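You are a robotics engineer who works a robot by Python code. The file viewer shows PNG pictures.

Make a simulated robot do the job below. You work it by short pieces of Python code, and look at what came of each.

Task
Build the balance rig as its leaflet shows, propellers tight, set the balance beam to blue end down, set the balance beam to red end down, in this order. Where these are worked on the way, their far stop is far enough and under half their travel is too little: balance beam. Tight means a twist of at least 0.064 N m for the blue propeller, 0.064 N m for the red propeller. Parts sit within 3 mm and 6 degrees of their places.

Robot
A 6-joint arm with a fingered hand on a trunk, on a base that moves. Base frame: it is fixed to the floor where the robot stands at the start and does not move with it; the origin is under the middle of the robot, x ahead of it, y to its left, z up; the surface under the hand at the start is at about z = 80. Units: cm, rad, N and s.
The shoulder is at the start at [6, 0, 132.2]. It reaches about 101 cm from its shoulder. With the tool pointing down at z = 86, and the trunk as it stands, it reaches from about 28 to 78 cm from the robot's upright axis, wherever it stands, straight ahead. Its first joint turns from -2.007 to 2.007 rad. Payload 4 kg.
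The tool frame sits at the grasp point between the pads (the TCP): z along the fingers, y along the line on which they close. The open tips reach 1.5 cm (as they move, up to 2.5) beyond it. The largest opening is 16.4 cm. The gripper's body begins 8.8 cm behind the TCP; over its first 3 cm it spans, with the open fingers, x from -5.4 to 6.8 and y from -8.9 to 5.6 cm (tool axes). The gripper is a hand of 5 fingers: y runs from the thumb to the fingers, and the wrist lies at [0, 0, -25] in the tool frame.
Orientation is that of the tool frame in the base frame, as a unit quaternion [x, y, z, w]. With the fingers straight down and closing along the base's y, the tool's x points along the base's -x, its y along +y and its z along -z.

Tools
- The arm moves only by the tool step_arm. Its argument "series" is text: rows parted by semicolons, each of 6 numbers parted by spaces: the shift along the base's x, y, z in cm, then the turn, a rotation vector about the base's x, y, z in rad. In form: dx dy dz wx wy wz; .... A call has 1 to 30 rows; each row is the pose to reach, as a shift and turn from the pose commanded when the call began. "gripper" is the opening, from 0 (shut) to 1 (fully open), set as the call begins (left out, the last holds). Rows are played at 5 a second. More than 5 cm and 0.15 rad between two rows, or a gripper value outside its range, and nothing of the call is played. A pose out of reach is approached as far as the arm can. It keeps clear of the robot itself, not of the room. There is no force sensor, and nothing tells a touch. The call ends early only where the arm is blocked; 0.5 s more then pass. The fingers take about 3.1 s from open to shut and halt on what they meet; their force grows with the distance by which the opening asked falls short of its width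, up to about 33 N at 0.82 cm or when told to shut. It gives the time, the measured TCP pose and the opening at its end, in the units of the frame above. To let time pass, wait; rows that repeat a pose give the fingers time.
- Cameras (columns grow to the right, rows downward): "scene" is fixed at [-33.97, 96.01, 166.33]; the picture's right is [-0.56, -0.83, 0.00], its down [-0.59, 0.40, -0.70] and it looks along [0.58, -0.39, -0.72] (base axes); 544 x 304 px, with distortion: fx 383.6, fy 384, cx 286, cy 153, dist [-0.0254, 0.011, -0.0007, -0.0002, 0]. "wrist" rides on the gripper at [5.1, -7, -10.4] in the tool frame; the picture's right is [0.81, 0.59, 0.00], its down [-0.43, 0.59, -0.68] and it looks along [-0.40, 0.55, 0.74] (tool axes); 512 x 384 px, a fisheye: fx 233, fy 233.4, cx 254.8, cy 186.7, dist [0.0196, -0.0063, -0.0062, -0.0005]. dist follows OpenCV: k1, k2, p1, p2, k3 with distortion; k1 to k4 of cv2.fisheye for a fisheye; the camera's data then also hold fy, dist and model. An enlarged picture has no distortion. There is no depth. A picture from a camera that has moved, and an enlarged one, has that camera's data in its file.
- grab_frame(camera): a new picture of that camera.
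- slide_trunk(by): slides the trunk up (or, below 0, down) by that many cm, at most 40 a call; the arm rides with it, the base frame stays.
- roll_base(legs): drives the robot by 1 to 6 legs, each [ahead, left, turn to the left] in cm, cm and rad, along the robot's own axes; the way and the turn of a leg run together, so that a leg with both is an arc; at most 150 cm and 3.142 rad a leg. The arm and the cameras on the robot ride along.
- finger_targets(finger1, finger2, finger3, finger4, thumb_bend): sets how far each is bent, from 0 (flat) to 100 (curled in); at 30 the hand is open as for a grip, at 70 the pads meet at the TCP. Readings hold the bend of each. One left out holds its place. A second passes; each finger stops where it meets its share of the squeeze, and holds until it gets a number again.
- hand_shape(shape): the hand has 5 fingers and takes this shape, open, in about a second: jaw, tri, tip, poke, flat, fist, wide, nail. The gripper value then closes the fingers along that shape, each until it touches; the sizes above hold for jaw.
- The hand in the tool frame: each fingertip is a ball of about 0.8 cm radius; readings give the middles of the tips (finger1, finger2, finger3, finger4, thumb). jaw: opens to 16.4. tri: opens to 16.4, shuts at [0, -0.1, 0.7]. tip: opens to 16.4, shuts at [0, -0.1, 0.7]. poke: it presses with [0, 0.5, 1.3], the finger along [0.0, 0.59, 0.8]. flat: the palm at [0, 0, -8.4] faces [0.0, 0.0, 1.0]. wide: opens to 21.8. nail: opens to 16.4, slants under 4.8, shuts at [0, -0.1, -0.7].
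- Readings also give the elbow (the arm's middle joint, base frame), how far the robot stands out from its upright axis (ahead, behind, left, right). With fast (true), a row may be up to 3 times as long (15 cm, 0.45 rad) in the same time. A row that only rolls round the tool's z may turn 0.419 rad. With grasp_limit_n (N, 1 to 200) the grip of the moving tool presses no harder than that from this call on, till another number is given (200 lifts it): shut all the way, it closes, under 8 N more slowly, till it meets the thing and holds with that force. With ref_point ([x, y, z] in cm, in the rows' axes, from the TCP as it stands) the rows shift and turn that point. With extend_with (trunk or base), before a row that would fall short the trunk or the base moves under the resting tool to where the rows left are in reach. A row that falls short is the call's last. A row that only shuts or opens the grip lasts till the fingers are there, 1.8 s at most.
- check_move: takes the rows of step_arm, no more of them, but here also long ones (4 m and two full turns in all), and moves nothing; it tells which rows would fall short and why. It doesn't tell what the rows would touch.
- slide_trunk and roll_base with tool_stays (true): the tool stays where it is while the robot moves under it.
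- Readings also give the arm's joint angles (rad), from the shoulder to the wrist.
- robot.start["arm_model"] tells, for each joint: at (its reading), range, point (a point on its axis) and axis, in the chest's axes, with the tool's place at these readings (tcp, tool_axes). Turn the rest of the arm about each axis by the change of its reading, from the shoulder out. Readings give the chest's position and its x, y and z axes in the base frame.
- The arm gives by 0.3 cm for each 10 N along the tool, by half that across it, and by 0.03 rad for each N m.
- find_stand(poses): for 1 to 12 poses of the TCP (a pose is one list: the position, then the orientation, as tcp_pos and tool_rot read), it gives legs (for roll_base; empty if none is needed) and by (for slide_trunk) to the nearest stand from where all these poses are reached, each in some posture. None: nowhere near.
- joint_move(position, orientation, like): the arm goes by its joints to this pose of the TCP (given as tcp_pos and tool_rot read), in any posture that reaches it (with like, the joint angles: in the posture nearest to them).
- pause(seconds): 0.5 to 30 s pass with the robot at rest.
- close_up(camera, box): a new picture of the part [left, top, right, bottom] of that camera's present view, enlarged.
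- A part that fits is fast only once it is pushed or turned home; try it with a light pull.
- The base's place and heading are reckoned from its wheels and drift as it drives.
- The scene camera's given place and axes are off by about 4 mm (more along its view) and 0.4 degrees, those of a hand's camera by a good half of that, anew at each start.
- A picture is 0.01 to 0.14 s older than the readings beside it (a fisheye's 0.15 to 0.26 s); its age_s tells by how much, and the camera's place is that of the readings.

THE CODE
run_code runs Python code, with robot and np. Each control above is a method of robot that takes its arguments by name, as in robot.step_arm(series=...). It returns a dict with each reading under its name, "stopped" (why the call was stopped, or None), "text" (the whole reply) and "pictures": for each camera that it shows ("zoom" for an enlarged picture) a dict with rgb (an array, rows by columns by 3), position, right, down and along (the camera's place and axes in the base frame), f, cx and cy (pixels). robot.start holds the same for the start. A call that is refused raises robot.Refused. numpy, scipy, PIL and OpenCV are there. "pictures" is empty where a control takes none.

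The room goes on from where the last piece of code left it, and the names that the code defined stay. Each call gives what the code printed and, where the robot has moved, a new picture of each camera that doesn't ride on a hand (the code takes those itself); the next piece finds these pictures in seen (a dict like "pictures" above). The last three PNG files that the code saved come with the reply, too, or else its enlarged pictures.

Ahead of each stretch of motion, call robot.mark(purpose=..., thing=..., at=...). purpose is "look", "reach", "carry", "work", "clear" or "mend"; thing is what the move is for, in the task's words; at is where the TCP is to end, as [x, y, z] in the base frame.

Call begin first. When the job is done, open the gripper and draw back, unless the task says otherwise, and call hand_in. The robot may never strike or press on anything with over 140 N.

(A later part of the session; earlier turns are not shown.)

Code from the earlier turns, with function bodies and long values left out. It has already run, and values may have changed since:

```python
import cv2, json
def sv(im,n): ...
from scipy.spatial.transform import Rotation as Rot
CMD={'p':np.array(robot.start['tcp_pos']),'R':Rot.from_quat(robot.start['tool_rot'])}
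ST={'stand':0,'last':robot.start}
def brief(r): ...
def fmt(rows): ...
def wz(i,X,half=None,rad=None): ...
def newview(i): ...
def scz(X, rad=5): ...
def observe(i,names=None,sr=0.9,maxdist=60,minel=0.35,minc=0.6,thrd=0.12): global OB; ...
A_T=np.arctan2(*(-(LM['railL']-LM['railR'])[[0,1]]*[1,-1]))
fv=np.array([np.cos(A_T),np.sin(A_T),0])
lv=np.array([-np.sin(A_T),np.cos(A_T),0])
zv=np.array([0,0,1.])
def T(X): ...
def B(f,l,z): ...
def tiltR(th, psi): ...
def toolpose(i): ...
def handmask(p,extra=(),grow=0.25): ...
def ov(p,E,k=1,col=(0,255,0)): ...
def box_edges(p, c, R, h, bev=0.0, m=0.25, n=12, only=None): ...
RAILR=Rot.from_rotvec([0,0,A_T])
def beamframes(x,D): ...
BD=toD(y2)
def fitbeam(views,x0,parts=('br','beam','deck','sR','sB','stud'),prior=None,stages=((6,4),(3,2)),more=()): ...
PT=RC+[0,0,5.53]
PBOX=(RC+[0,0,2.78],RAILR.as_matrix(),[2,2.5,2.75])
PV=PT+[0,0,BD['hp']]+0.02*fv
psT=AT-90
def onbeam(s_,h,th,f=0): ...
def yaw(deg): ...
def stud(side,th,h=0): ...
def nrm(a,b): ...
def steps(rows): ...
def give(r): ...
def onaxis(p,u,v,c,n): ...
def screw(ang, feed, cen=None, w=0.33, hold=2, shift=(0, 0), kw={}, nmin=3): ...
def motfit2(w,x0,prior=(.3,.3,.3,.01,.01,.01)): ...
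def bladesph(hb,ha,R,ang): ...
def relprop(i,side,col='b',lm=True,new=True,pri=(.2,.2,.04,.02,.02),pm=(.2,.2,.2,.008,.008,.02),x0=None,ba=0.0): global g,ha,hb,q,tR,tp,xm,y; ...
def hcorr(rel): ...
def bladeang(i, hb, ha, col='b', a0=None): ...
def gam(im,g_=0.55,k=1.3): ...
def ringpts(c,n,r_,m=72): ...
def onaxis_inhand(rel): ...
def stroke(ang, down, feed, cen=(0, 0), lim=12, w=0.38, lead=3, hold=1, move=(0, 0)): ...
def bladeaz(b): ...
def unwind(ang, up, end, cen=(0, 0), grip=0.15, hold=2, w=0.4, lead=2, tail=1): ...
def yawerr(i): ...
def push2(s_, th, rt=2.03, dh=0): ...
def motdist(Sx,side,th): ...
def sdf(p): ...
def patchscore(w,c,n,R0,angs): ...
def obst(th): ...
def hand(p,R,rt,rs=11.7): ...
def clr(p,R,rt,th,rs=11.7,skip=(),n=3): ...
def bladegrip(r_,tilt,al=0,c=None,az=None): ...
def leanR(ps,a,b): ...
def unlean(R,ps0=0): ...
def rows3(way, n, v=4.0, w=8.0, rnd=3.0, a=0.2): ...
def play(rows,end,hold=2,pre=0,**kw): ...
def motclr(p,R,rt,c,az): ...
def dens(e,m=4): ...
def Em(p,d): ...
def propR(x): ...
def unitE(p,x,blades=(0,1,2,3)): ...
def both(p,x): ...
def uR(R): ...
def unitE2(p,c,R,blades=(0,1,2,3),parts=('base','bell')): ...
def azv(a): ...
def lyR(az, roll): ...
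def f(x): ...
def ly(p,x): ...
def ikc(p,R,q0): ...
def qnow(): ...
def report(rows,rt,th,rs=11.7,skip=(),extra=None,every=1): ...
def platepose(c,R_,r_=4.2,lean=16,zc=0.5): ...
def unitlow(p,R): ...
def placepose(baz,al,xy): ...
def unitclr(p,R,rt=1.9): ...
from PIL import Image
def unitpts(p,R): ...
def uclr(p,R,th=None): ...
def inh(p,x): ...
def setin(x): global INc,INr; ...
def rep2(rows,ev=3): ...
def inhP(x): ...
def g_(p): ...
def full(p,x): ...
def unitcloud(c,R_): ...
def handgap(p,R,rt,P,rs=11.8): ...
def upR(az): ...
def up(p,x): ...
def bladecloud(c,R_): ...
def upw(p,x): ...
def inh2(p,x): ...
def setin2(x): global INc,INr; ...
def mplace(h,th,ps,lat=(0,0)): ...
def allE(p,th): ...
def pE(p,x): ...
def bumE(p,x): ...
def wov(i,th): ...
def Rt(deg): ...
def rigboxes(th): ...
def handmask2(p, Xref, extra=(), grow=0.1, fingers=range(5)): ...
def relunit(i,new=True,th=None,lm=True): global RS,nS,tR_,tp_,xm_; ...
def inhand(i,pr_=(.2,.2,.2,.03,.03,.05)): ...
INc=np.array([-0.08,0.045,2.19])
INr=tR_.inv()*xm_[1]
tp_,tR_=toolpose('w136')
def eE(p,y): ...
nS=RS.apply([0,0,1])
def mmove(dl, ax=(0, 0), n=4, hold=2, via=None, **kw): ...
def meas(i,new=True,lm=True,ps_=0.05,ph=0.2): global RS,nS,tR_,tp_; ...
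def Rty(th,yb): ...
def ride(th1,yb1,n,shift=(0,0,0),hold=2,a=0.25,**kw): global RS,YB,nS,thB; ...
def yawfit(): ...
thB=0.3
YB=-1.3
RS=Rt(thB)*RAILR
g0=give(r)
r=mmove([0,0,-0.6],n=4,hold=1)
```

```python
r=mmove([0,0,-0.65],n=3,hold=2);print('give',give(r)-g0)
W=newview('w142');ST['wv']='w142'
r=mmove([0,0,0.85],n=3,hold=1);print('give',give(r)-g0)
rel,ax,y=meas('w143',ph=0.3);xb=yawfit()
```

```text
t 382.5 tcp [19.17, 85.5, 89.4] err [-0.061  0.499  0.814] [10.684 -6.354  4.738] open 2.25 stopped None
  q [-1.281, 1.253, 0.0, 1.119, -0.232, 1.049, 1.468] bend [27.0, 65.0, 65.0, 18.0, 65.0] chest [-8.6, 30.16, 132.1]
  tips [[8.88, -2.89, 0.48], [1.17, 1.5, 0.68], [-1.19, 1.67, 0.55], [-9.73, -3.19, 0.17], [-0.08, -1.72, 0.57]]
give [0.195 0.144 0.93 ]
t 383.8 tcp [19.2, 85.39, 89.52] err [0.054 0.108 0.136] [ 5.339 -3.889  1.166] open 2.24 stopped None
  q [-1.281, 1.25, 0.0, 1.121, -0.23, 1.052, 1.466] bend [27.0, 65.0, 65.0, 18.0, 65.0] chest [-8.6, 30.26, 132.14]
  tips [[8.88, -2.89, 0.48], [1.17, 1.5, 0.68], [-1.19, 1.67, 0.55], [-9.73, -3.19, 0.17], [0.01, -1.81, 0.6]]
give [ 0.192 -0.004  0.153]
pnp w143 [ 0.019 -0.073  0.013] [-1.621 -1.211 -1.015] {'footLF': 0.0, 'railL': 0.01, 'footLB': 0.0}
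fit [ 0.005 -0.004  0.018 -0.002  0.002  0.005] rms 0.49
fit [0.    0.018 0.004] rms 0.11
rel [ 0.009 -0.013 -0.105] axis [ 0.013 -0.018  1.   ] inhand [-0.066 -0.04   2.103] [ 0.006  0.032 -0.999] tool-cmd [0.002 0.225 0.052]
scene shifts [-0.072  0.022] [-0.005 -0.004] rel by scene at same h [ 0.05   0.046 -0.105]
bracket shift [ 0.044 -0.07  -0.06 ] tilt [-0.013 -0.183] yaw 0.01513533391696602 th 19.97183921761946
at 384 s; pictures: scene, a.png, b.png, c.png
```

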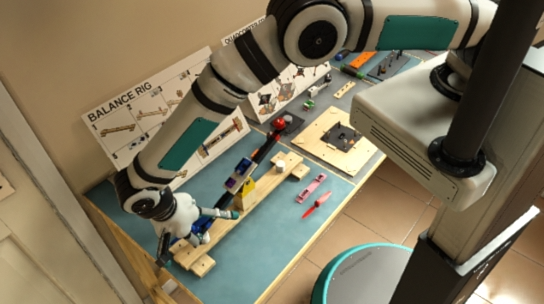

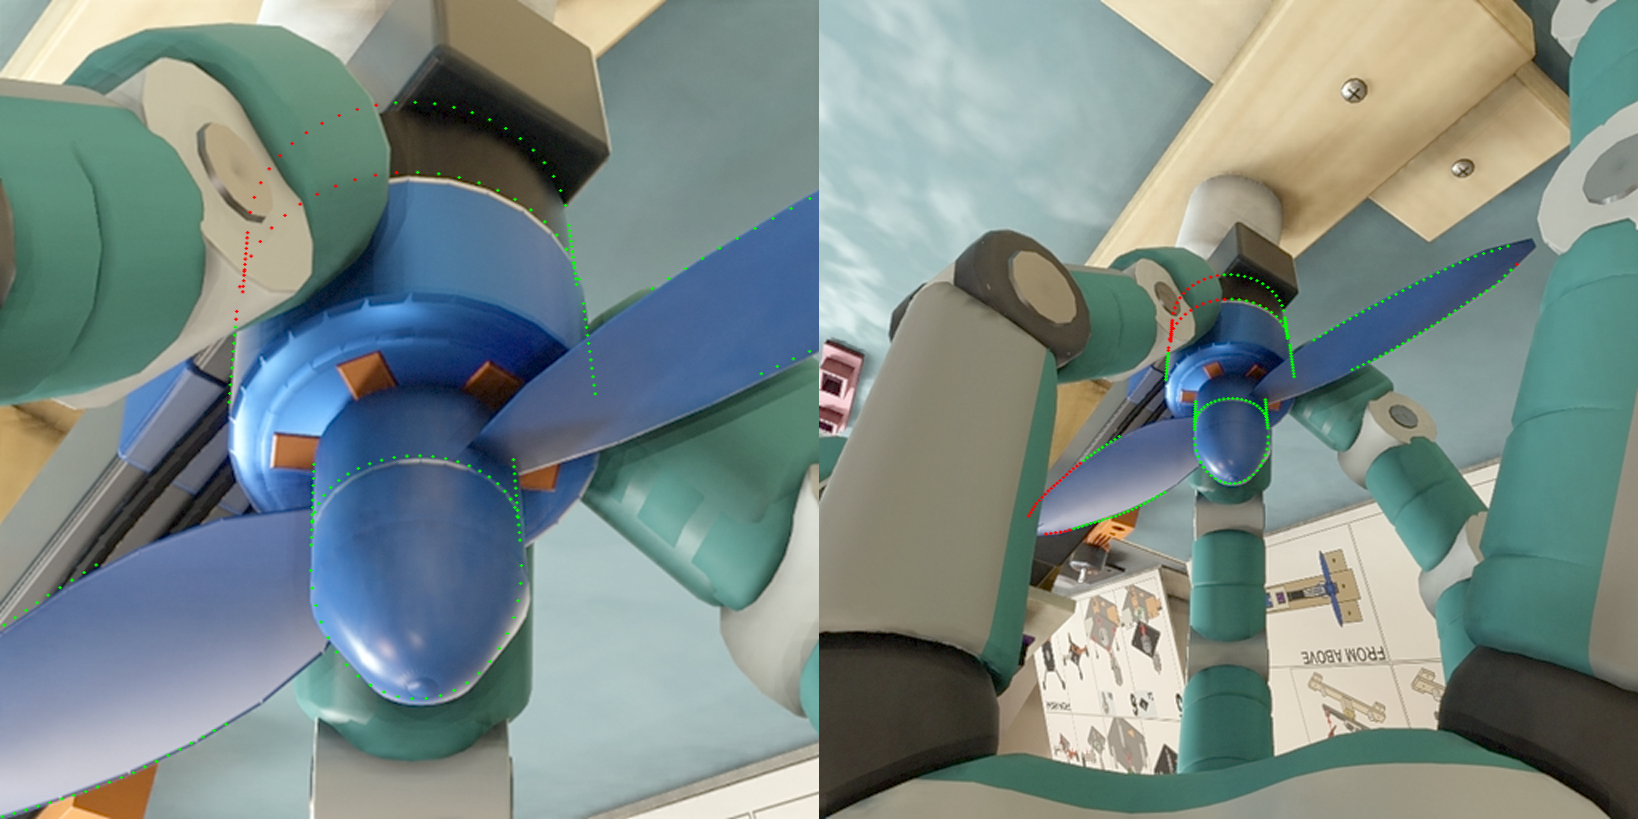

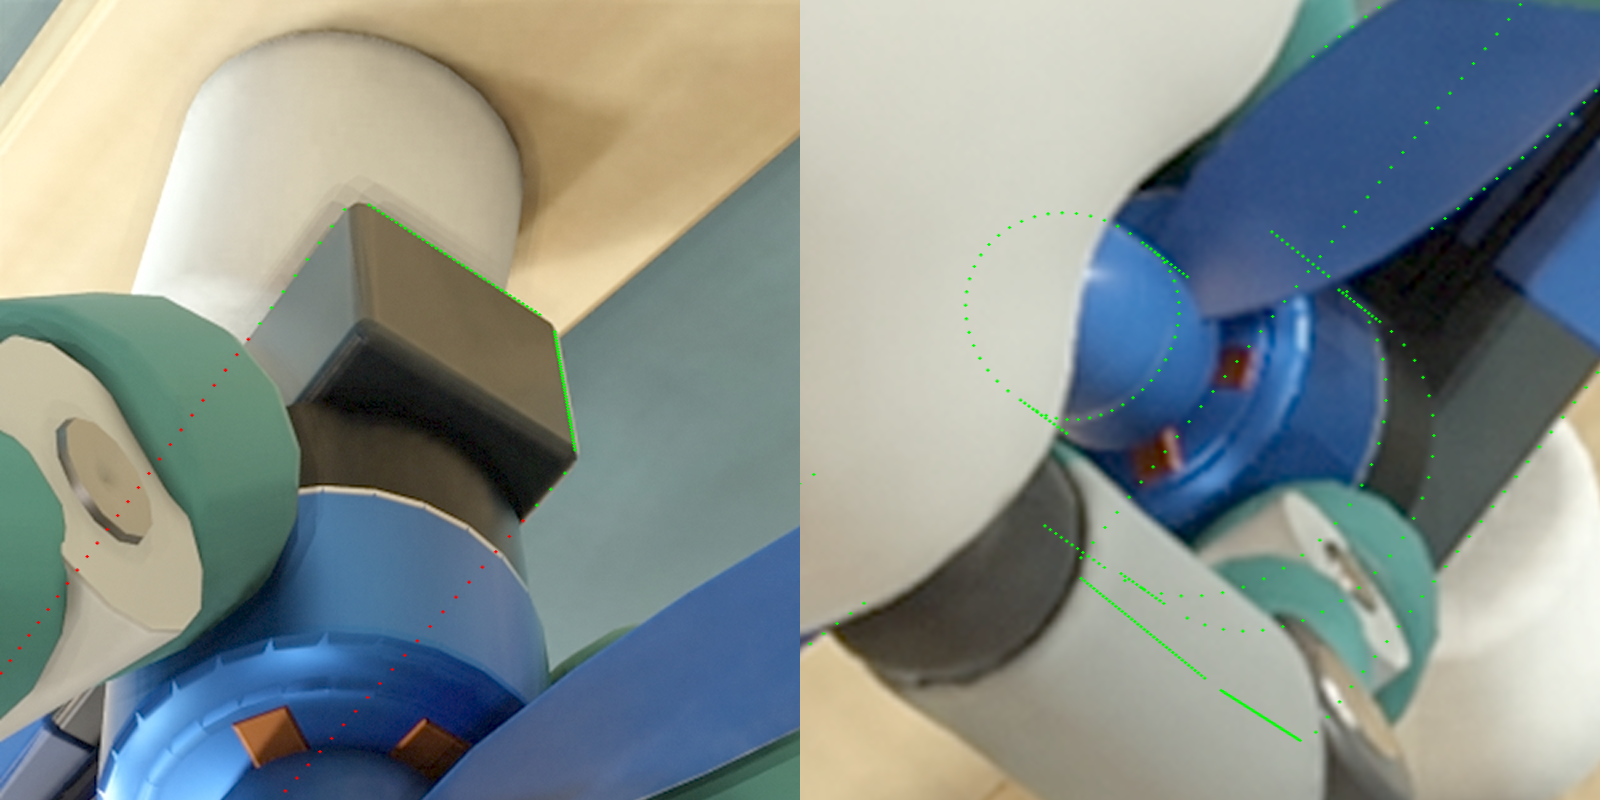

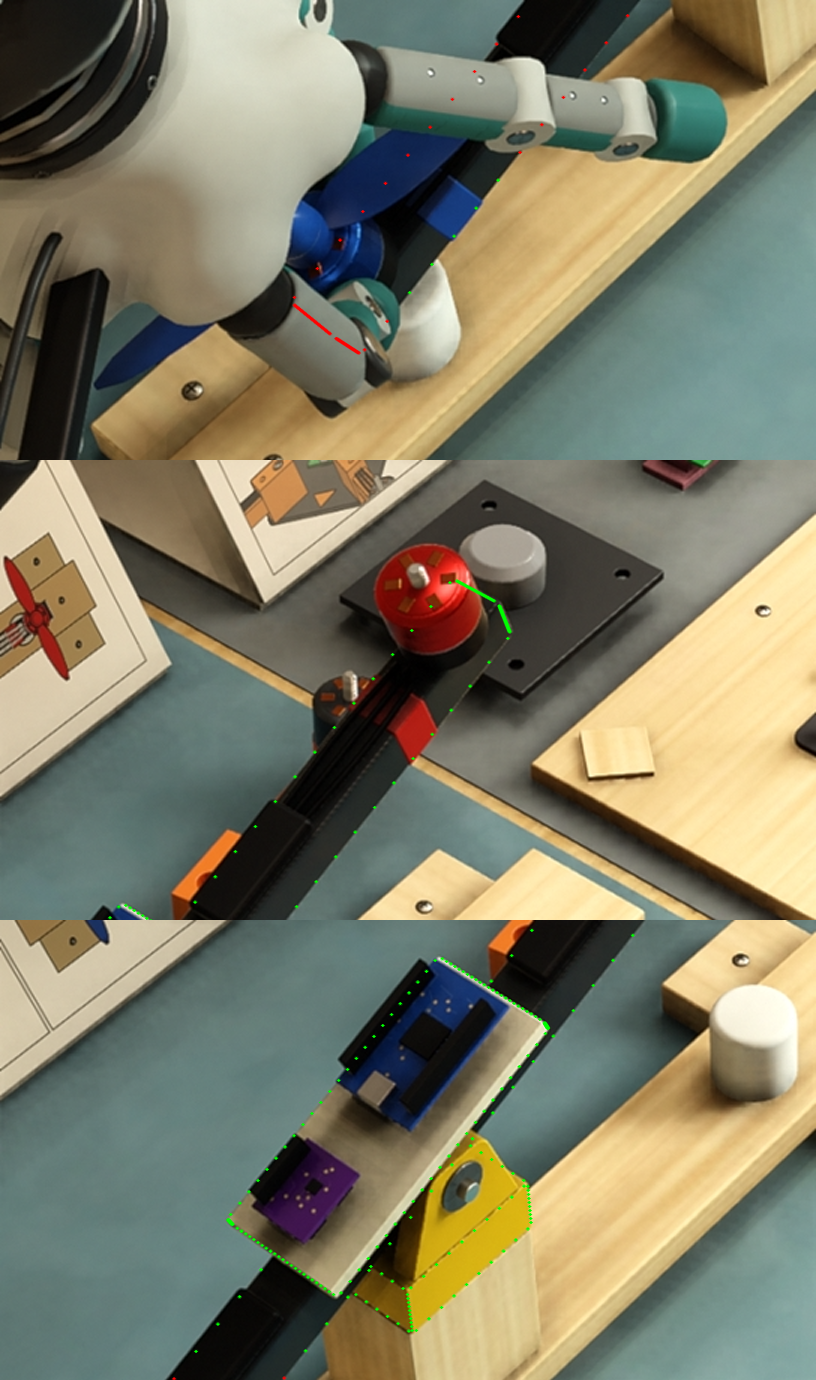

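```python
thB=20.1;YB=0;RS=Rt(thB)*RAILR;nS=RS.apply([0,0,1])
def bladebeam(): 
    v=RS.inv().apply((tR_*INr).apply([1,0,0]));return np.degrees(np.arctan2(v[1],v[0]))
print('blade on beam',bladebeam());BB0=bladebeam()
c_now=tp_+tR_.apply(INc);relc=RS.inv().apply(c_now-stud(1,thB));print(relc)
n=22;a=0.22;t=np.arange(1,n+1)/n;sfr=np.where(t<a,t**2/(2*a),np.where(t>1-a,1-a-(1-t)**2/(2*a),t-a/2))/(1-a);rows=[]
th1=-20.0;offs=np.array([[-0.03,0.17,-0.08],[-0.02,0.13,-0.05],[0.04,0.1,0.0]])
R_0=CMD['R'];eR=tR_*R_0.inv()
for u in sfr:
    th=thB+(th1-thB)*u;D=Rt(th)*Rt(thB).inv()*Rot.from_rotvec(nS*np.radians(-6)*min(1,u*1.5));o=np.array([np.interp(u,[0,.5,1],offs[:,j]) for j in range(3)])
    p_=stud(1,th,relc[2])-(D*tR_).apply(INc)-(o[0]*fv+o[1]*lv+o[2]*zv);rows.append(np.r_[p_-CMD['p'],D.as_rotvec()])
rows=np.array(rows);print(RS.inv().apply(rows[0,:3]),steps(rows))
R_=D*R_0
robot.mark(purpose='work',thing='balance beam',at=[float(a) for a in p_])
r=play(rows,(p_,R_,unlean(R_,CMD['psi'])[0]),hold=2,gripper=0.0,grasp_limit_n=4)
thB=th1;INr=Rot.from_rotvec([0,0,np.radians(-3)])*INr
newview('w144');observe('w144');x=inhand('w144',pr_=(.1,.1,.1,.02,.02,.1));setin2(x)
rel,ax,y=meas('w144',new=False,ph=0.3);print('blade on beam',bladebeam(),'before',BB0)
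```

```text
blade on beam 72.29501837159668
[ 0.009  0.007 -0.13 ]
[ 0.023 -0.012  0.213] (np.float64(0.69), np.float64(0.042), np.float64(0.042))
t 388.7 tcp [19.67, 83.46, 100.98] err [ 0.04  -0.057  0.018] [-1.354 -9.469  1.507] open 2.23 stopped None
  q [-1.077, 0.703, 0.0, 1.868, 0.686, 0.375, 0.611] bend [20.0, 64.0, 63.0, 16.0, 65.0] chest [-8.54, 30.21, 132.16]
  tips [[9.77, -3.14, 0.0], [1.07, 1.62, 0.68], [-1.29, 1.73, 0.63], [-9.88, -3.28, -0.03], [-0.02, -2.02, 0.79]]
pnp w144 [-0.045  0.04   0.051] [-1.092  0.162  0.179] {'oh1': 0.0, 'oh2': 0.0, 'footLF': 0.01, 'railL': 0.0, 'footLB': 0.01}
fit [-0.142  0.011  0.023 -0.006 -0.006 -0.058] rms 0.51
fit [-0.008  0.005  0.015  0.001 -0.     0.001] rms 0.52
fit [-0.203  0.014 -0.407] rms 0.24
rel [ 0.129 -0.15   0.213] axis [ 0.01  -0.002  1.   ] inhand [-0.216 -0.025  2.142] [ 0.016  0.026 -1.   ] tool-cmd [ 0.017  0.123 -0.016]
scene shifts [-0.041  0.067] [ 0.037 -0.273] rel by scene at same h [-0.234  0.464  0.213]
blade on beam 72.69879167959482 before 72.29501837159668
at 389 s; pictures: scene, a.png, b.png
```

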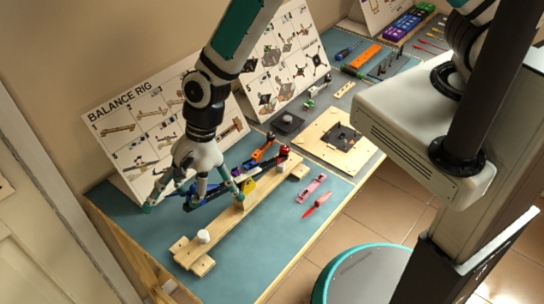

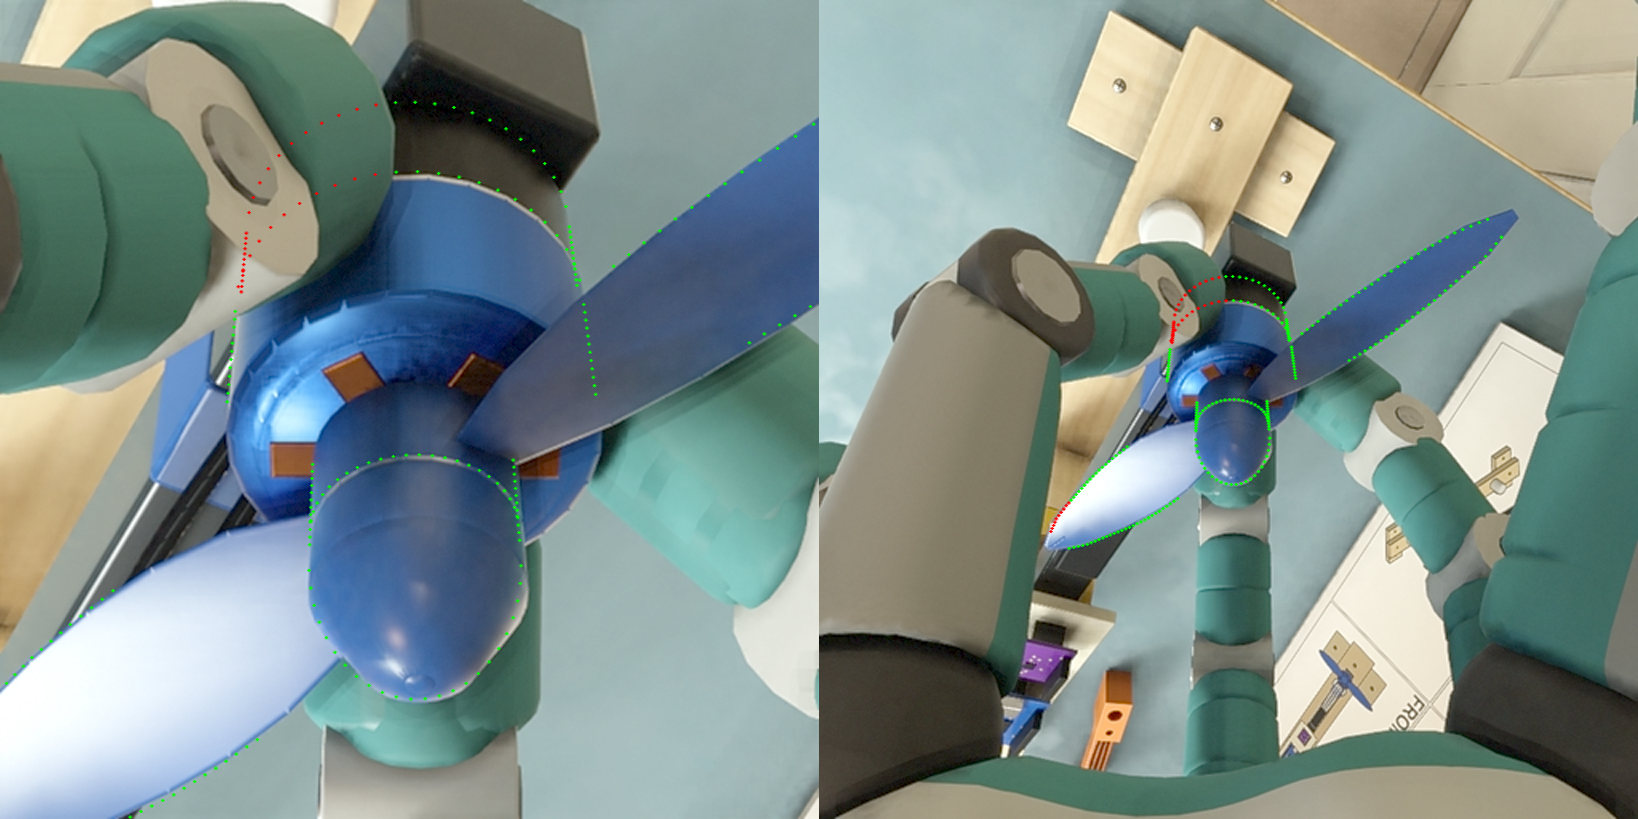

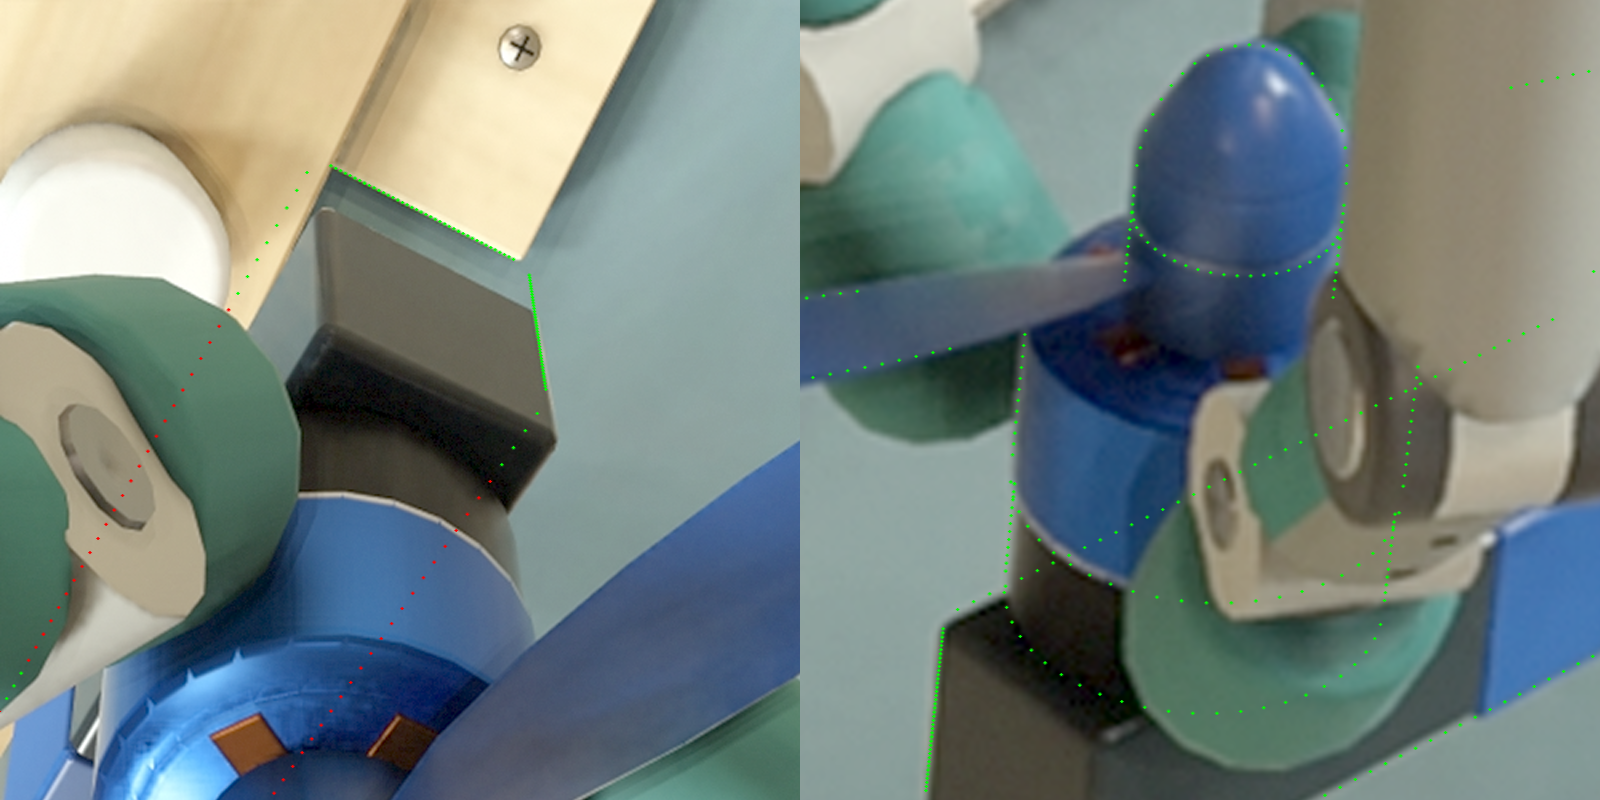

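```python
robot.mark(purpose='clear',thing='blue motor',at=[float(a) for a in CMD['p']+nS*5.5])
r=robot.step_arm(series=fmt(np.zeros((2,6))),gripper=0.35,grasp_limit_n=25);brief(r);print(r['fingertips'])
newview('w145');observe('w145');ST['wv']='w145';tp_,tR_=toolpose('w145')
x=inhand('w145',pr_=(.3,.3,.3,.02,.02,.05));setin2(x);print(INc)
RS=Rt(thB)*RAILR;nS=RS.apply([0,0,1]);UC=unitcloud(tp_+tR_.apply(INc),tR_*INr);rt_=abs(r['fingertips'][4][1])
print([handgap(tp_+nS*h,tR_,rt_,UC)[0] for h in np.arange(0,6,.5)])
xb=yawfit()
```

```text
t 390.8 tcp [19.67, 83.44, 100.97] err [ 0.04  -0.077  0.008] [ 1.258 -9.207 -1.431] open 5.74 stopped None
  q [-1.077, 0.705, 0.0, 1.868, 0.684, 0.375, 0.614] bend [0.0, 56.0, 56.0, 0.0, 56.0] chest [-8.53, 30.2, 132.16]
[[11.07, -3.57, -0.78], [2.09, 3.02, 0.65], [-2.08, 3.01, 0.59], [-11.21, -3.69, -0.94], [-0.02, -3.69, 0.75]]
pnp w145 [-0.064  0.029  0.057] [-1.657  0.626  0.148] {'oh1': 0.0, 'oh2': 0.01, 'footLF': 0.01, 'railL': 0.01, 'footLB': 0.01}
fit [ 0.072  0.013  0.028 -0.009 -0.003 -0.001] rms 0.57
[-0.144 -0.012  2.17 ]
[1.43, 1.43, 1.26, 1.09, 1.05, 1.14, 1.35, 1.64, 1.99, 2.38, 2.8, 3.22]
bracket shift [-0.059  0.041  0.063] tilt [1.421 0.219] yaw -0.03179901924190385 th -17.573788183075116
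at 391 s; pictures: scene, a.png, c.png
```

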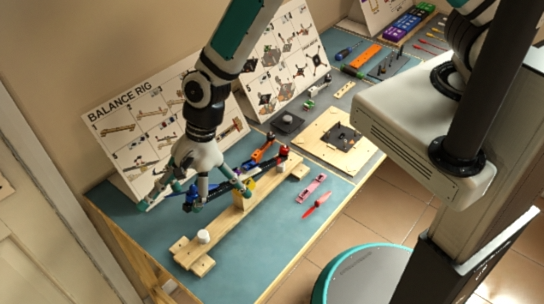

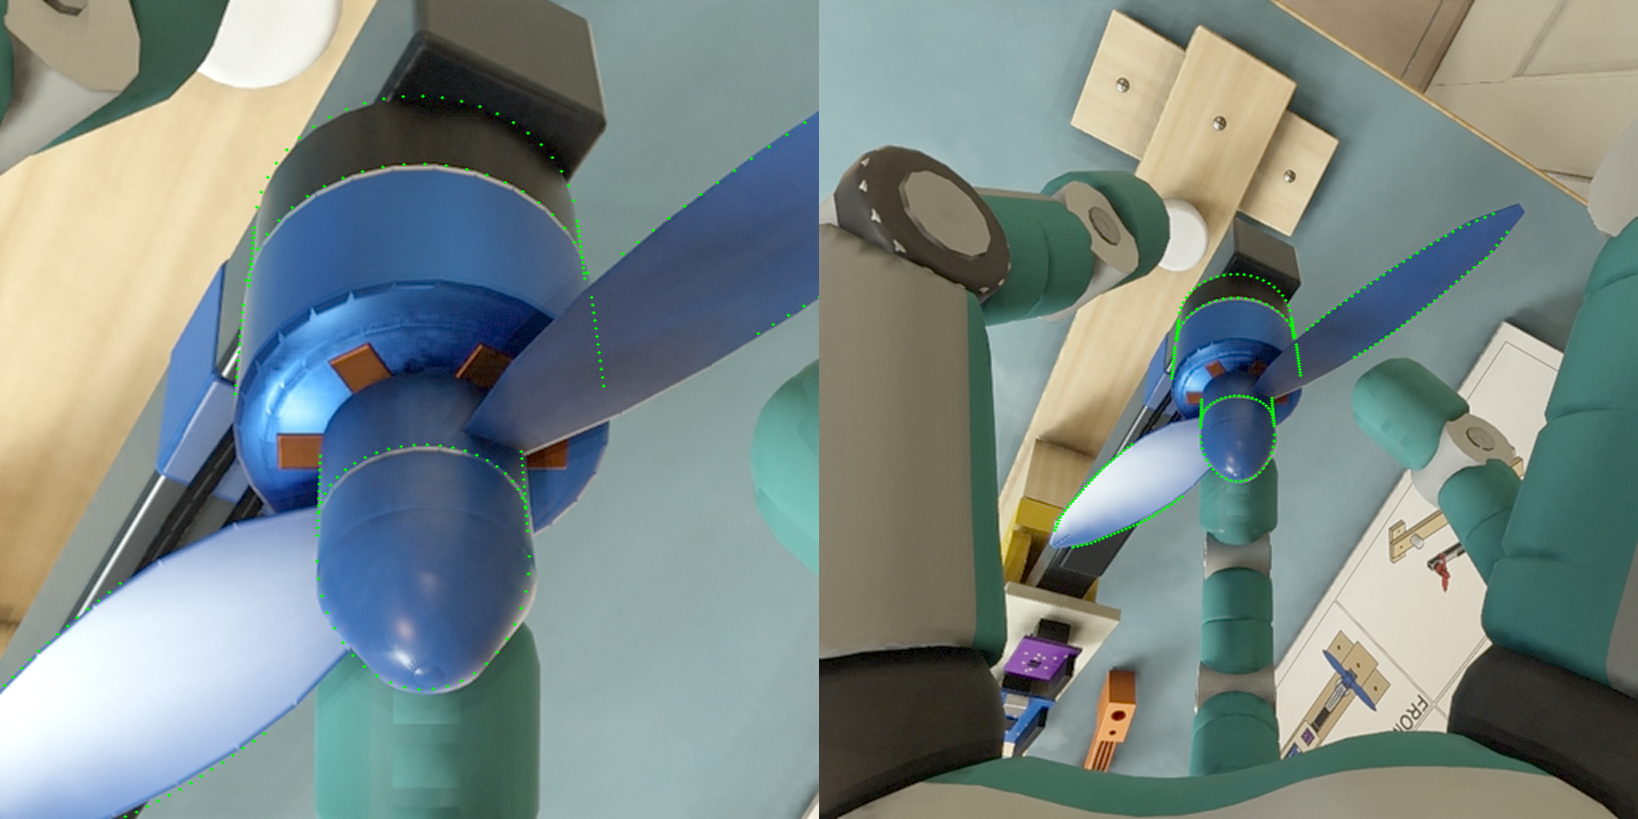

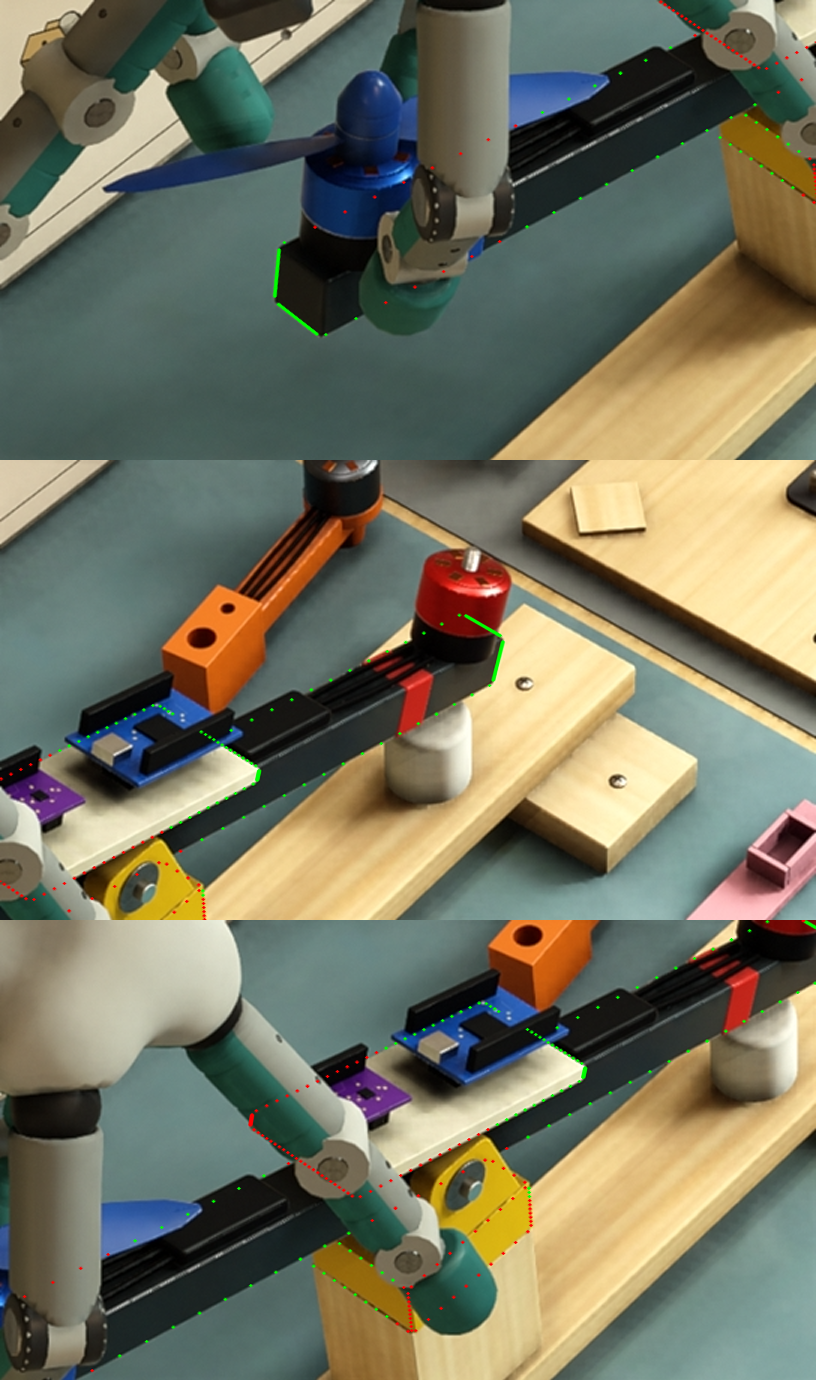

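```python
thB=-19.3;RS=Rt(thB)*RAILR;nS=RS.apply([0,0,1]);BBA=72.5
def bluecloud(th): 
    Rs=Rt(th)*RAILR;return unitcloud(stud(1,th),Rs*Rot.from_rotvec([0,0,np.radians(BBA)]))
UCb=bluecloud(thB);print(np.abs(UCb-UC).max())
for ps in(psT,psT+180,psT-180):
  for z_ in(90.3,90.9,91.5):
    p=B(42.85,59.62,z_);R=yaw(ps)
    print(round(ps),z_,clr(p,R,2.8,thB,11.8,('br','cheek'),3),clr(p,R,2.8,thB,9.4,('br','cheek'),3),clr(p,R,4.0,thB,11.8,(),2),handgap(p,R,2.8,UCb),ikc(p,R,qnow()).round(2))
```

```text
0.1433125589087183
-73 90.3 [('beam', 0.0), ('esc', 0.1), ('post', 0.5)] [('beam', -0.3), ('blu', -0.3), ('esc', -0.2)] [('beam', 0.0), ('esc', 0.1)] (2.42, [6.0, -1.9, -7.0]) [-0.98  0.88  1.9  -0.    0.36  0.69]
-73 90.9 [('beam', 0.2), ('esc', 0.2), ('bolt', 0.3)] [('beam', -0.1), ('esc', -0.1), ('blu', -0.0)] [('beam', 0.2), ('esc', 0.2)] (2.02, [6.5, -2.1, -6.4]) [-0.98  0.87  1.91 -0.    0.37  0.69]
-73 91.5 [('bolt', -0.0), ('beam', 0.3), ('esc', 0.3)] [('beam', -0.1), ('bolt', -0.0), ('esc', 0.0)] [('beam', 0.3), ('esc', 0.3)] (1.59, [6.5, -2.1, -6.4]) [-0.98  0.85  1.92 -0.    0.38  0.69]
107 90.3 [('beam', 0.0), ('esc', 0.1), ('post', 0.5)] [('beam', -0.3), ('blu', -0.3), ('esc', -0.2)] [('beam', 0.0), ('esc', 0.1)] (3.33, [-3.9, 1.6, -9.8]) [-0.98  0.88  1.9  -0.    0.36  3.83]
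107 90.9 [('beam', 0.2), ('esc', 0.2), ('bolt', 0.3)] [('beam', -0.1), ('esc', -0.1), ('blu', -0.0)] [('beam', 0.2), ('esc', 0.2)] (3.39, [-3.9, 1.6, -9.8]) [-0.98  0.87  1.91 -0.    0.37  3.83]
107 91.5 [('bolt', -0.0), ('beam', 0.3), ('esc', 0.3)] [('beam', -0.1), ('bolt', -0.0), ('esc', 0.0)] [('beam', 0.3), ('esc', 0.3)] (3.51, [-6.0, -1.9, -7.0]) [-0.98  0.85  1.92 -0.    0.38  3.83]
-253 90.3 [('beam', 0.0), ('esc', 0.1), ('post', 0.5)] [('beam', -0.3), ('blu', -0.3), ('esc', -0.2)] [('beam', 0.0), ('esc', 0.1)] (3.33, [-3.9, 1.6, -9.8]) [-0.98  0.88  1.9  -0.    0.36  3.83]
-253 90.9 [('beam', 0.2), ('esc', 0.2), ('bolt', 0.3)] [('beam', -0.1), ('esc', -0.1), ('blu', -0.0)] [('beam', 0.2), ('esc', 0.2)] (3.39, [-3.9, 1.6, -9.8]) [-0.98  0.87  1.91 -0.    0.37  3.83]
-253 91.5 [('bolt', -0.0), ('beam', 0.3), ('esc', 0.3)] [('beam', -0.1), ('bolt', -0.0), ('esc', 0.0)] [('beam', 0.3), ('esc', 0.3)] (3.51, [-6.0, -1.9, -7.0]) [-0.98  0.85  1.92 -0.    0.38  3.83]
at 391 s; pictures: none, as the robot has not moved
```

```python
Rk=tiltR(thB,psT);uk=unlean(Rk,psT);pK=B(42.87,59.62,89.95)+nS*0.55;print(T(pK),uk)
for rt,rs in((4.5,11.8),(2.75,11.8),(2.75,9.4)):
    print(rt,rs,clr(pK,Rk,rt,thB,rs,('br','cheek') if rt<3 else (),4),handgap(pK,Rk,rt,UCb,rs))
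off_=np.array(tp_-CMD['p']);u_now=unlean(CMD['R'],CMD['psi']);offK=0.03*fv+0.15*lv-0.1*zv
hK=(pK-PV)@nS;print(hK)
way=[(CMD['p']+nS*5.6,*u_now),(pK+nS*(8.6-hK)-offK,*uk),(pK+nS*3.5-offK,*uk)]
rows,end=rows3(way,22,v=4.0,w=8.0,rnd=2.2,a=0.2)
q=qnow()
for j,rw in enumerate(rows):
    p=CMD['p']+rw[:3];R=Rot.from_rotvec(rw[3:])*CMD['R'];q=ikc(p,R,q)
    if j%2==0 or j==len(rows)-1: print(j+1,T(p).round(1),q.round(2),clr(p+offK,R,4.5,thB,11.8,(),2),handgap(p+offK,R,4.5,UCb)[0],handgap(p+offK,R,3.7,UCb)[0])
print(steps(rows),robot.check_move(series=fmt(rows))['text'].split('\n')[0])
```

```text
[42.87  59.438 90.469] (np.float64(-73.2773176871959), np.float64(19.29999999994161), np.float64(4.308047937320239e-16))
4.5 11.8 [('pur', 0.4), ('br', 0.8), ('esc', 0.8), ('beam', 0.9)] (2.23, [8.6, -2.8, -4.0])
2.75 11.8 [('post', 0.2), ('pur', 0.4), ('bolt', 0.4), ('esc', 0.8)] (2.23, [8.6, -2.8, -4.0])
2.75 9.4 [('deck', -0.3), ('pur', -0.2), ('beam', 0.2), ('post', 0.2)] (3.72, [6.8, -2.2, -3.8])
-1.88771079476086
1 [ 42.8  74.3 101.1] [-1.07  0.71  1.85  0.68  0.39  0.62] [('beam', 1.3), ('esc', 2.2)] 2.17 1.48
3 [ 42.8  73.8 102.6] [-1.07  0.68  1.87  0.65  0.41  0.64] [('beam', 2.6), ('esc', 3.2)] 1.66 1.1
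5 [ 42.8  72.6 105.2] [-1.05  0.61  1.91  0.61  0.44  0.67] [('beam', 5.3), ('esc', 5.4)] 2.78 2.39
7 [ 42.8  70.  105.4] [-1.01  0.57  1.97  0.64  0.44  0.54] [('esc', 5.9), ('pur', 6.3)] 3.73 3.23
9 [ 42.8  66.7 104.3] [-0.96  0.56  2.03  0.71  0.42  0.32] [('pur', 4.4), ('deck', 5.5)] 3.72 3.4
11 [ 42.8  63.5 103.1] [-0.9   0.55  2.09  0.78  0.4   0.11] [('pur', 3.6), ('sB', 4.7)] 3.72 3.72
13 [ 42.8  60.2 102. ] [-0.84  0.55  2.14  0.84  0.39 -0.11] [('blu', 3.6), ('pur', 3.9)] 3.76 3.76
15 [ 42.8  57.1 100.8] [-0.78  0.56  2.18  0.91  0.38 -0.33] [('blu', 3.6), ('pur', 3.9)] 4.71 4.71
17 [42.8 56.5 98.4] [-0.77  0.62  2.17  1.01  0.35 -0.48] [('blu', 2.1), ('pur', 2.4)] 2.82 2.82
19 [42.8 57.6 95.5] [-0.79  0.71  2.13  1.13  0.33 -0.59] [('deck', 1.0), ('blu', 1.5)] 0.78 0.78
21 [42.8 58.1 94.1] [-0.8   0.75  2.11  1.2   0.31 -0.65] [('deck', 0.9), ('bolt', 0.9)] 0.74 0.74
22 [42.8 58.1 93.9] [-0.8   0.76  2.1   1.21  0.31 -0.66] [('bolt', 0.8), ('deck', 1.0)] 0.75 0.75
(np.float64(1.72), np.float64(0.043), np.float64(0.043)) every row is in reach
at 391 s; pictures: scene
```

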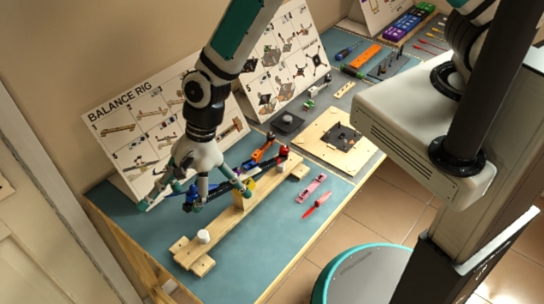

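```python
for ln in(12,15,19,23):
  for sl in(0,0.3,0.5):
    Rk=tiltR(-ln,psT);nk=Rk.apply([0,0,-1]);pK=B(42.87+0.27,59.62+sl,90.0)+nk*0.55
    print(ln,sl,clr(pK,Rk,3.0,thB,11.8,('br','cheek','post'),3),min(clr(pK+nk*h,Rk,4.5,thB,11.8,(),1)[0][::-1] for h in np.arange(0,9,.5)),min(handgap(pK+nk*h,Rk,4.5,UCb)[0] for h in np.arange(0,9,.5)))
```

```text
12 0 [('beam', 0.3), ('esc', 0.3), ('bolt', 0.4)] (0.3, 'beam') 0.0
12 0.3 [('beam', 0.3), ('esc', 0.3), ('bolt', 0.4)] (0.3, 'beam') -0.13
12 0.5 [('beam', 0.2), ('esc', 0.2), ('bolt', 0.4)] (0.2, 'beam') -0.22
15 0 [('beam', 0.4), ('bolt', 0.4), ('esc', 0.4)] (0.4, 'beam') 0.19
15 0.3 [('beam', 0.4), ('bolt', 0.4), ('esc', 0.4)] (0.4, 'beam') 0.04
15 0.5 [('esc', 0.3), ('beam', 0.4), ('bolt', 0.4)] (0.3, 'esc') -0.02
19 0 [('pur', 0.3), ('bolt', 0.5), ('beam', 0.6)] (0.3, 'pur') 0.41
19 0.3 [('pur', 0.5), ('bolt', 0.5), ('esc', 0.5)] (0.5, 'pur') 0.28
19 0.5 [('bolt', 0.5), ('esc', 0.5), ('beam', 0.6)] (0.5, 'esc') 0.19
23 0 [('pur', 0.3), ('beam', 0.4), ('bolt', 0.5)] (0.3, 'pur') 0.61
23 0.3 [('beam', 0.4), ('pur', 0.4), ('bolt', 0.5)] (0.4, 'beam') 0.49
23 0.5 [('beam', 0.4), ('pur', 0.5), ('bolt', 0.5)] (0.4, 'beam') 0.4
at 391 s; pictures: none, as the robot has not moved
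```

```python
Rk=tiltR(thB,psT);uk=unlean(Rk,psT);pK=onbeam(-1.8,2.42,thB,0.27)
print(T(pK),clr(pK,Rk,3.0,thB,11.8,('deck',),4),min(clr(pK+nS*h,Rk,4.1,thB,11.8,(),1)[0][::-1] for h in np.arange(0,6,.5)),min(handgap(pK+nS*h,Rk,4.1,UCb)[0] for h in np.arange(0,6,.5)))
way=[(CMD['p']+nS*5.6,*u_now),(onbeam(-1.8,8.0,thB,0.27)-offK,*uk),(pK+nS*1.5-offK,*uk)]
rows,end=rows3(way,19,v=4.0,w=8.0,rnd=2.0,a=0.2)
q=qnow();wv=[]
for j,rw in enumerate(rows):
    p=CMD['p']+rw[:3];R=Rot.from_rotvec(rw[3:])*CMD['R'];q=ikc(p,R,q);wv.append((clr(p+offK,R,4.1,thB,11.8,(),1)[0],handgap(p+offK,R,4.1,UCb)[0],handgap(p+offK,R,3.7,UCb)[0]))
print(wv,q,steps(rows),robot.check_move(series=fmt(rows))['text'].split('\n')[0])
```

```text
[43.119 57.125 94.223] [('cheek', 0.2), ('bolt', 0.4), ('blu', 0.9), ('beam', 1.2)] (0.8, 'deck') 0.93
[(('beam', 1.2), 1.88, 1.48), (('beam', 1.8), 1.61, 1.34), (('beam', 3.0), 1.36, 1.08), (('beam', 4.6), 2.04, 1.83), (('beam', 5.9), 3.11, 2.82), (('esc', 5.9), 3.27, 3.01), (('pur', 5.6), 3.69, 3.52), (('pur', 4.5), 3.38, 3.22), (('pur', 3.7), 3.29, 3.14), (('pur', 3.3), 3.43, 3.43), (('pur', 3.3), 2.91, 2.91), (('blu', 3.2), 3.34, 3.34), (('blu', 3.2), 4.27, 4.27), (('blu', 3.2), 4.15, 4.15), (('blu', 2.7), 3.67, 3.67), (('blu', 1.8), 2.64, 2.64), (('blu', 1.4), 1.68, 1.68), (('deck', 1.3), 1.23, 1.23), (('deck', 1.2), 1.11, 1.11)] [-0.761  0.7    2.139  1.124  0.332 -0.609] (np.float64(1.86), np.float64(0.045), np.float64(0.045)) every row is in reach
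at 391 s; pictures: scene
```

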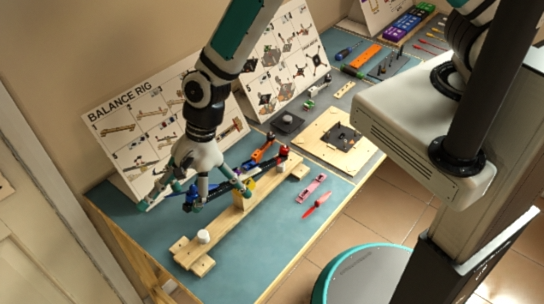

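```python
robot.mark(purpose='mend',thing='balance beam',at=[float(a) for a in pK])
r=play(rows,end,hold=2,gripper=0.40)
W=newview('w146');ST['wv']='w146'
try: observe('w146')
except Exception as e: print('no landmarks',e)
tp_,tR_=toolpose('w146');print('tool in beam',RS.inv().apply(tp_-PV),T(tp_)-T(CMD['p']))
wa=wz('w146',onbeam(-1,2,thB),rad=7);s=scz(onbeam(3,2,thB),12)
def rigE(p,th): return sum([box_edges(p,b[0],np.array(b[1]),b[2],n=24) for b in rigboxes(th)[:3]],[])+unitE2(p,stud(1,th),Rt(th)*RAILR*Rot.from_rotvec([0,0,np.radians(BBA)]))
Image.fromarray(np.hstack([ov(wa,rigE(wa,thB),1.2),cv2.resize(ov(s,rigE(s,thB),2),(1088,614))])).save('a1.png')
```

```text
t 395.1 tcp [25.04, 66.51, 95.79] err [0.024 0.021 0.051] [ 3.852 -3.67  -4.8  ] open 6.5 stopped None
  q [-0.761, 0.689, 0.0, 2.152, 1.169, 0.328, -0.651] bend [0.0, 54.0, 54.0, 0.0, 54.0] chest [-8.58, 30.22, 132.24]
  tips [[11.14, -3.52, -0.85], [2.46, 3.34, 0.7], [-2.4, 3.29, 0.72], [-11.27, -3.75, -1.04], [-0.02, -4.02, 0.65]]
pnp w146 [0.004 0.21  0.054] [-3.611 -1.079 -0.055] {'oh1': 0.01, 'oh2': 0.01, 'jsB': 0.01, 'railL': 0.0, 'footLB': 0.01, 'jsF': 0.01, 'jsL': 0.01, 'jsR': 0.03}
tool in beam [ 0.317 -1.699  3.914] [ 0.077  0.247 -0.072]
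at 395 s; pictures: scene, a1.png
```

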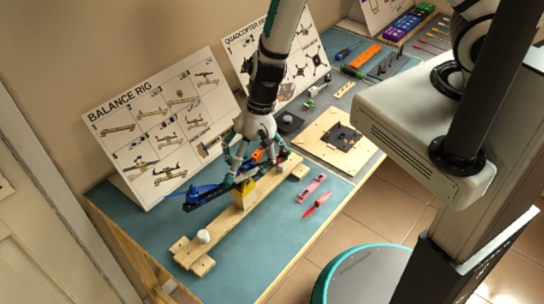

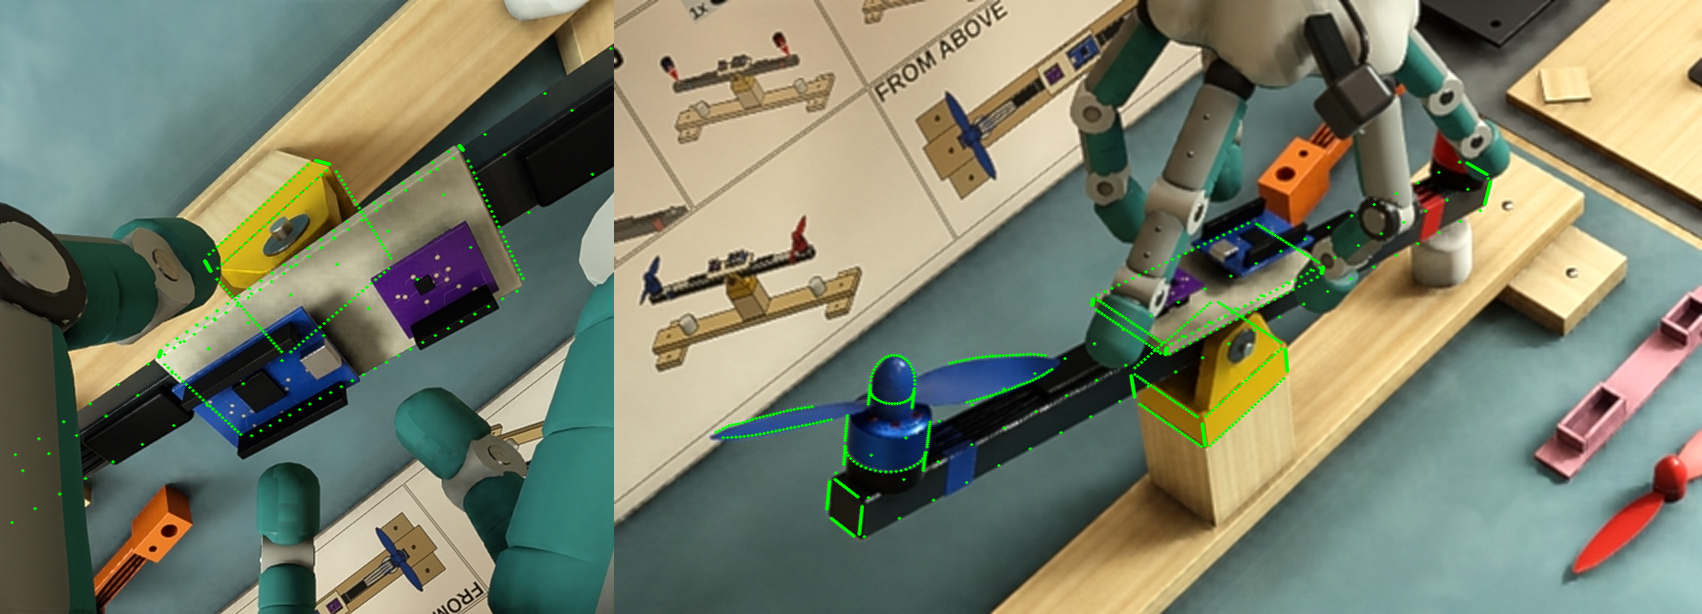

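```python
rows,end=rows3([(CMD['p']+RS.apply([-0.05,-0.15,-1.5]),*uk)],4,a=0.3)
r=play(rows,end,hold=1)
r=robot.step_arm(series=fmt(np.zeros((3,6))),gripper=0.205,grasp_limit_n=28);brief(r);print(r['fingertips'])
W=newview('w147');ST['wv']='w147';observe('w147')
tp_,tR_=toolpose('w147');print('tool in beam',RS.inv().apply(tp_-PV),T(tp_)-T(CMD['p']))
wa=wz('w147',onbeam(-1,2,thB),rad=5);s=scz(onbeam(-1,1,thB),5)
Image.fromarray(np.hstack([ov(wa,rigE(wa,thB),1.2),cv2.resize(ov(s,rigE(s,thB),2),(1088,614))])).save('a1.png');gK=np.array(r['tcp_pos'])-CMD['p']
```

```text
t 396.3 tcp [24.78, 66.93, 94.41] err [-0.086  0.116  0.136] [ 3.852 -3.67  -4.8  ] open 6.5 stopped None
  q [-0.771, 0.73, 0.0, 2.136, 1.243, 0.316, -0.719] bend [0.0, 54.0, 54.0, 0.0, 54.0] chest [-8.58, 30.23, 132.24]
  tips [[11.14, -3.52, -0.85], [2.46, 3.34, 0.7], [-2.4, 3.29, 0.72], [-11.27, -3.75, -1.04], [-0.02, -4.02, 0.65]]
t 398.0 tcp [24.77, 66.98, 94.39] err [-0.096  0.166  0.116] [ 3.852 -3.67  -4.8  ] open 4.53 stopped None
  q [-0.771, 0.73, 0.0, 2.136, 1.244, 0.316, -0.719] bend [17.0, 63.0, 63.0, 20.0, 59.0] chest [-8.56, 30.25, 132.24]
[[9.98, -3.29, -0.01], [1.16, 2.2, 0.38], [-1.21, 2.22, 0.39], [-9.71, -3.17, 0.22], [0.04, -2.72, 0.5]]
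pnp w147 [-0.02   0.106  0.032] [-2.282 -2.289  0.762] {'oh1': 0.0, 'oh2': 0.01, 'jsB': 0.03, 'railL': 0.01, 'jsF': 0.02, 'footRF': 0.02, 'jsL': 0.01, 'jsR': 0.04}
tool in beam [ 0.175 -1.744  2.468] [-0.015  0.329  0.013]
at 398 s; pictures: scene, a1.png
```

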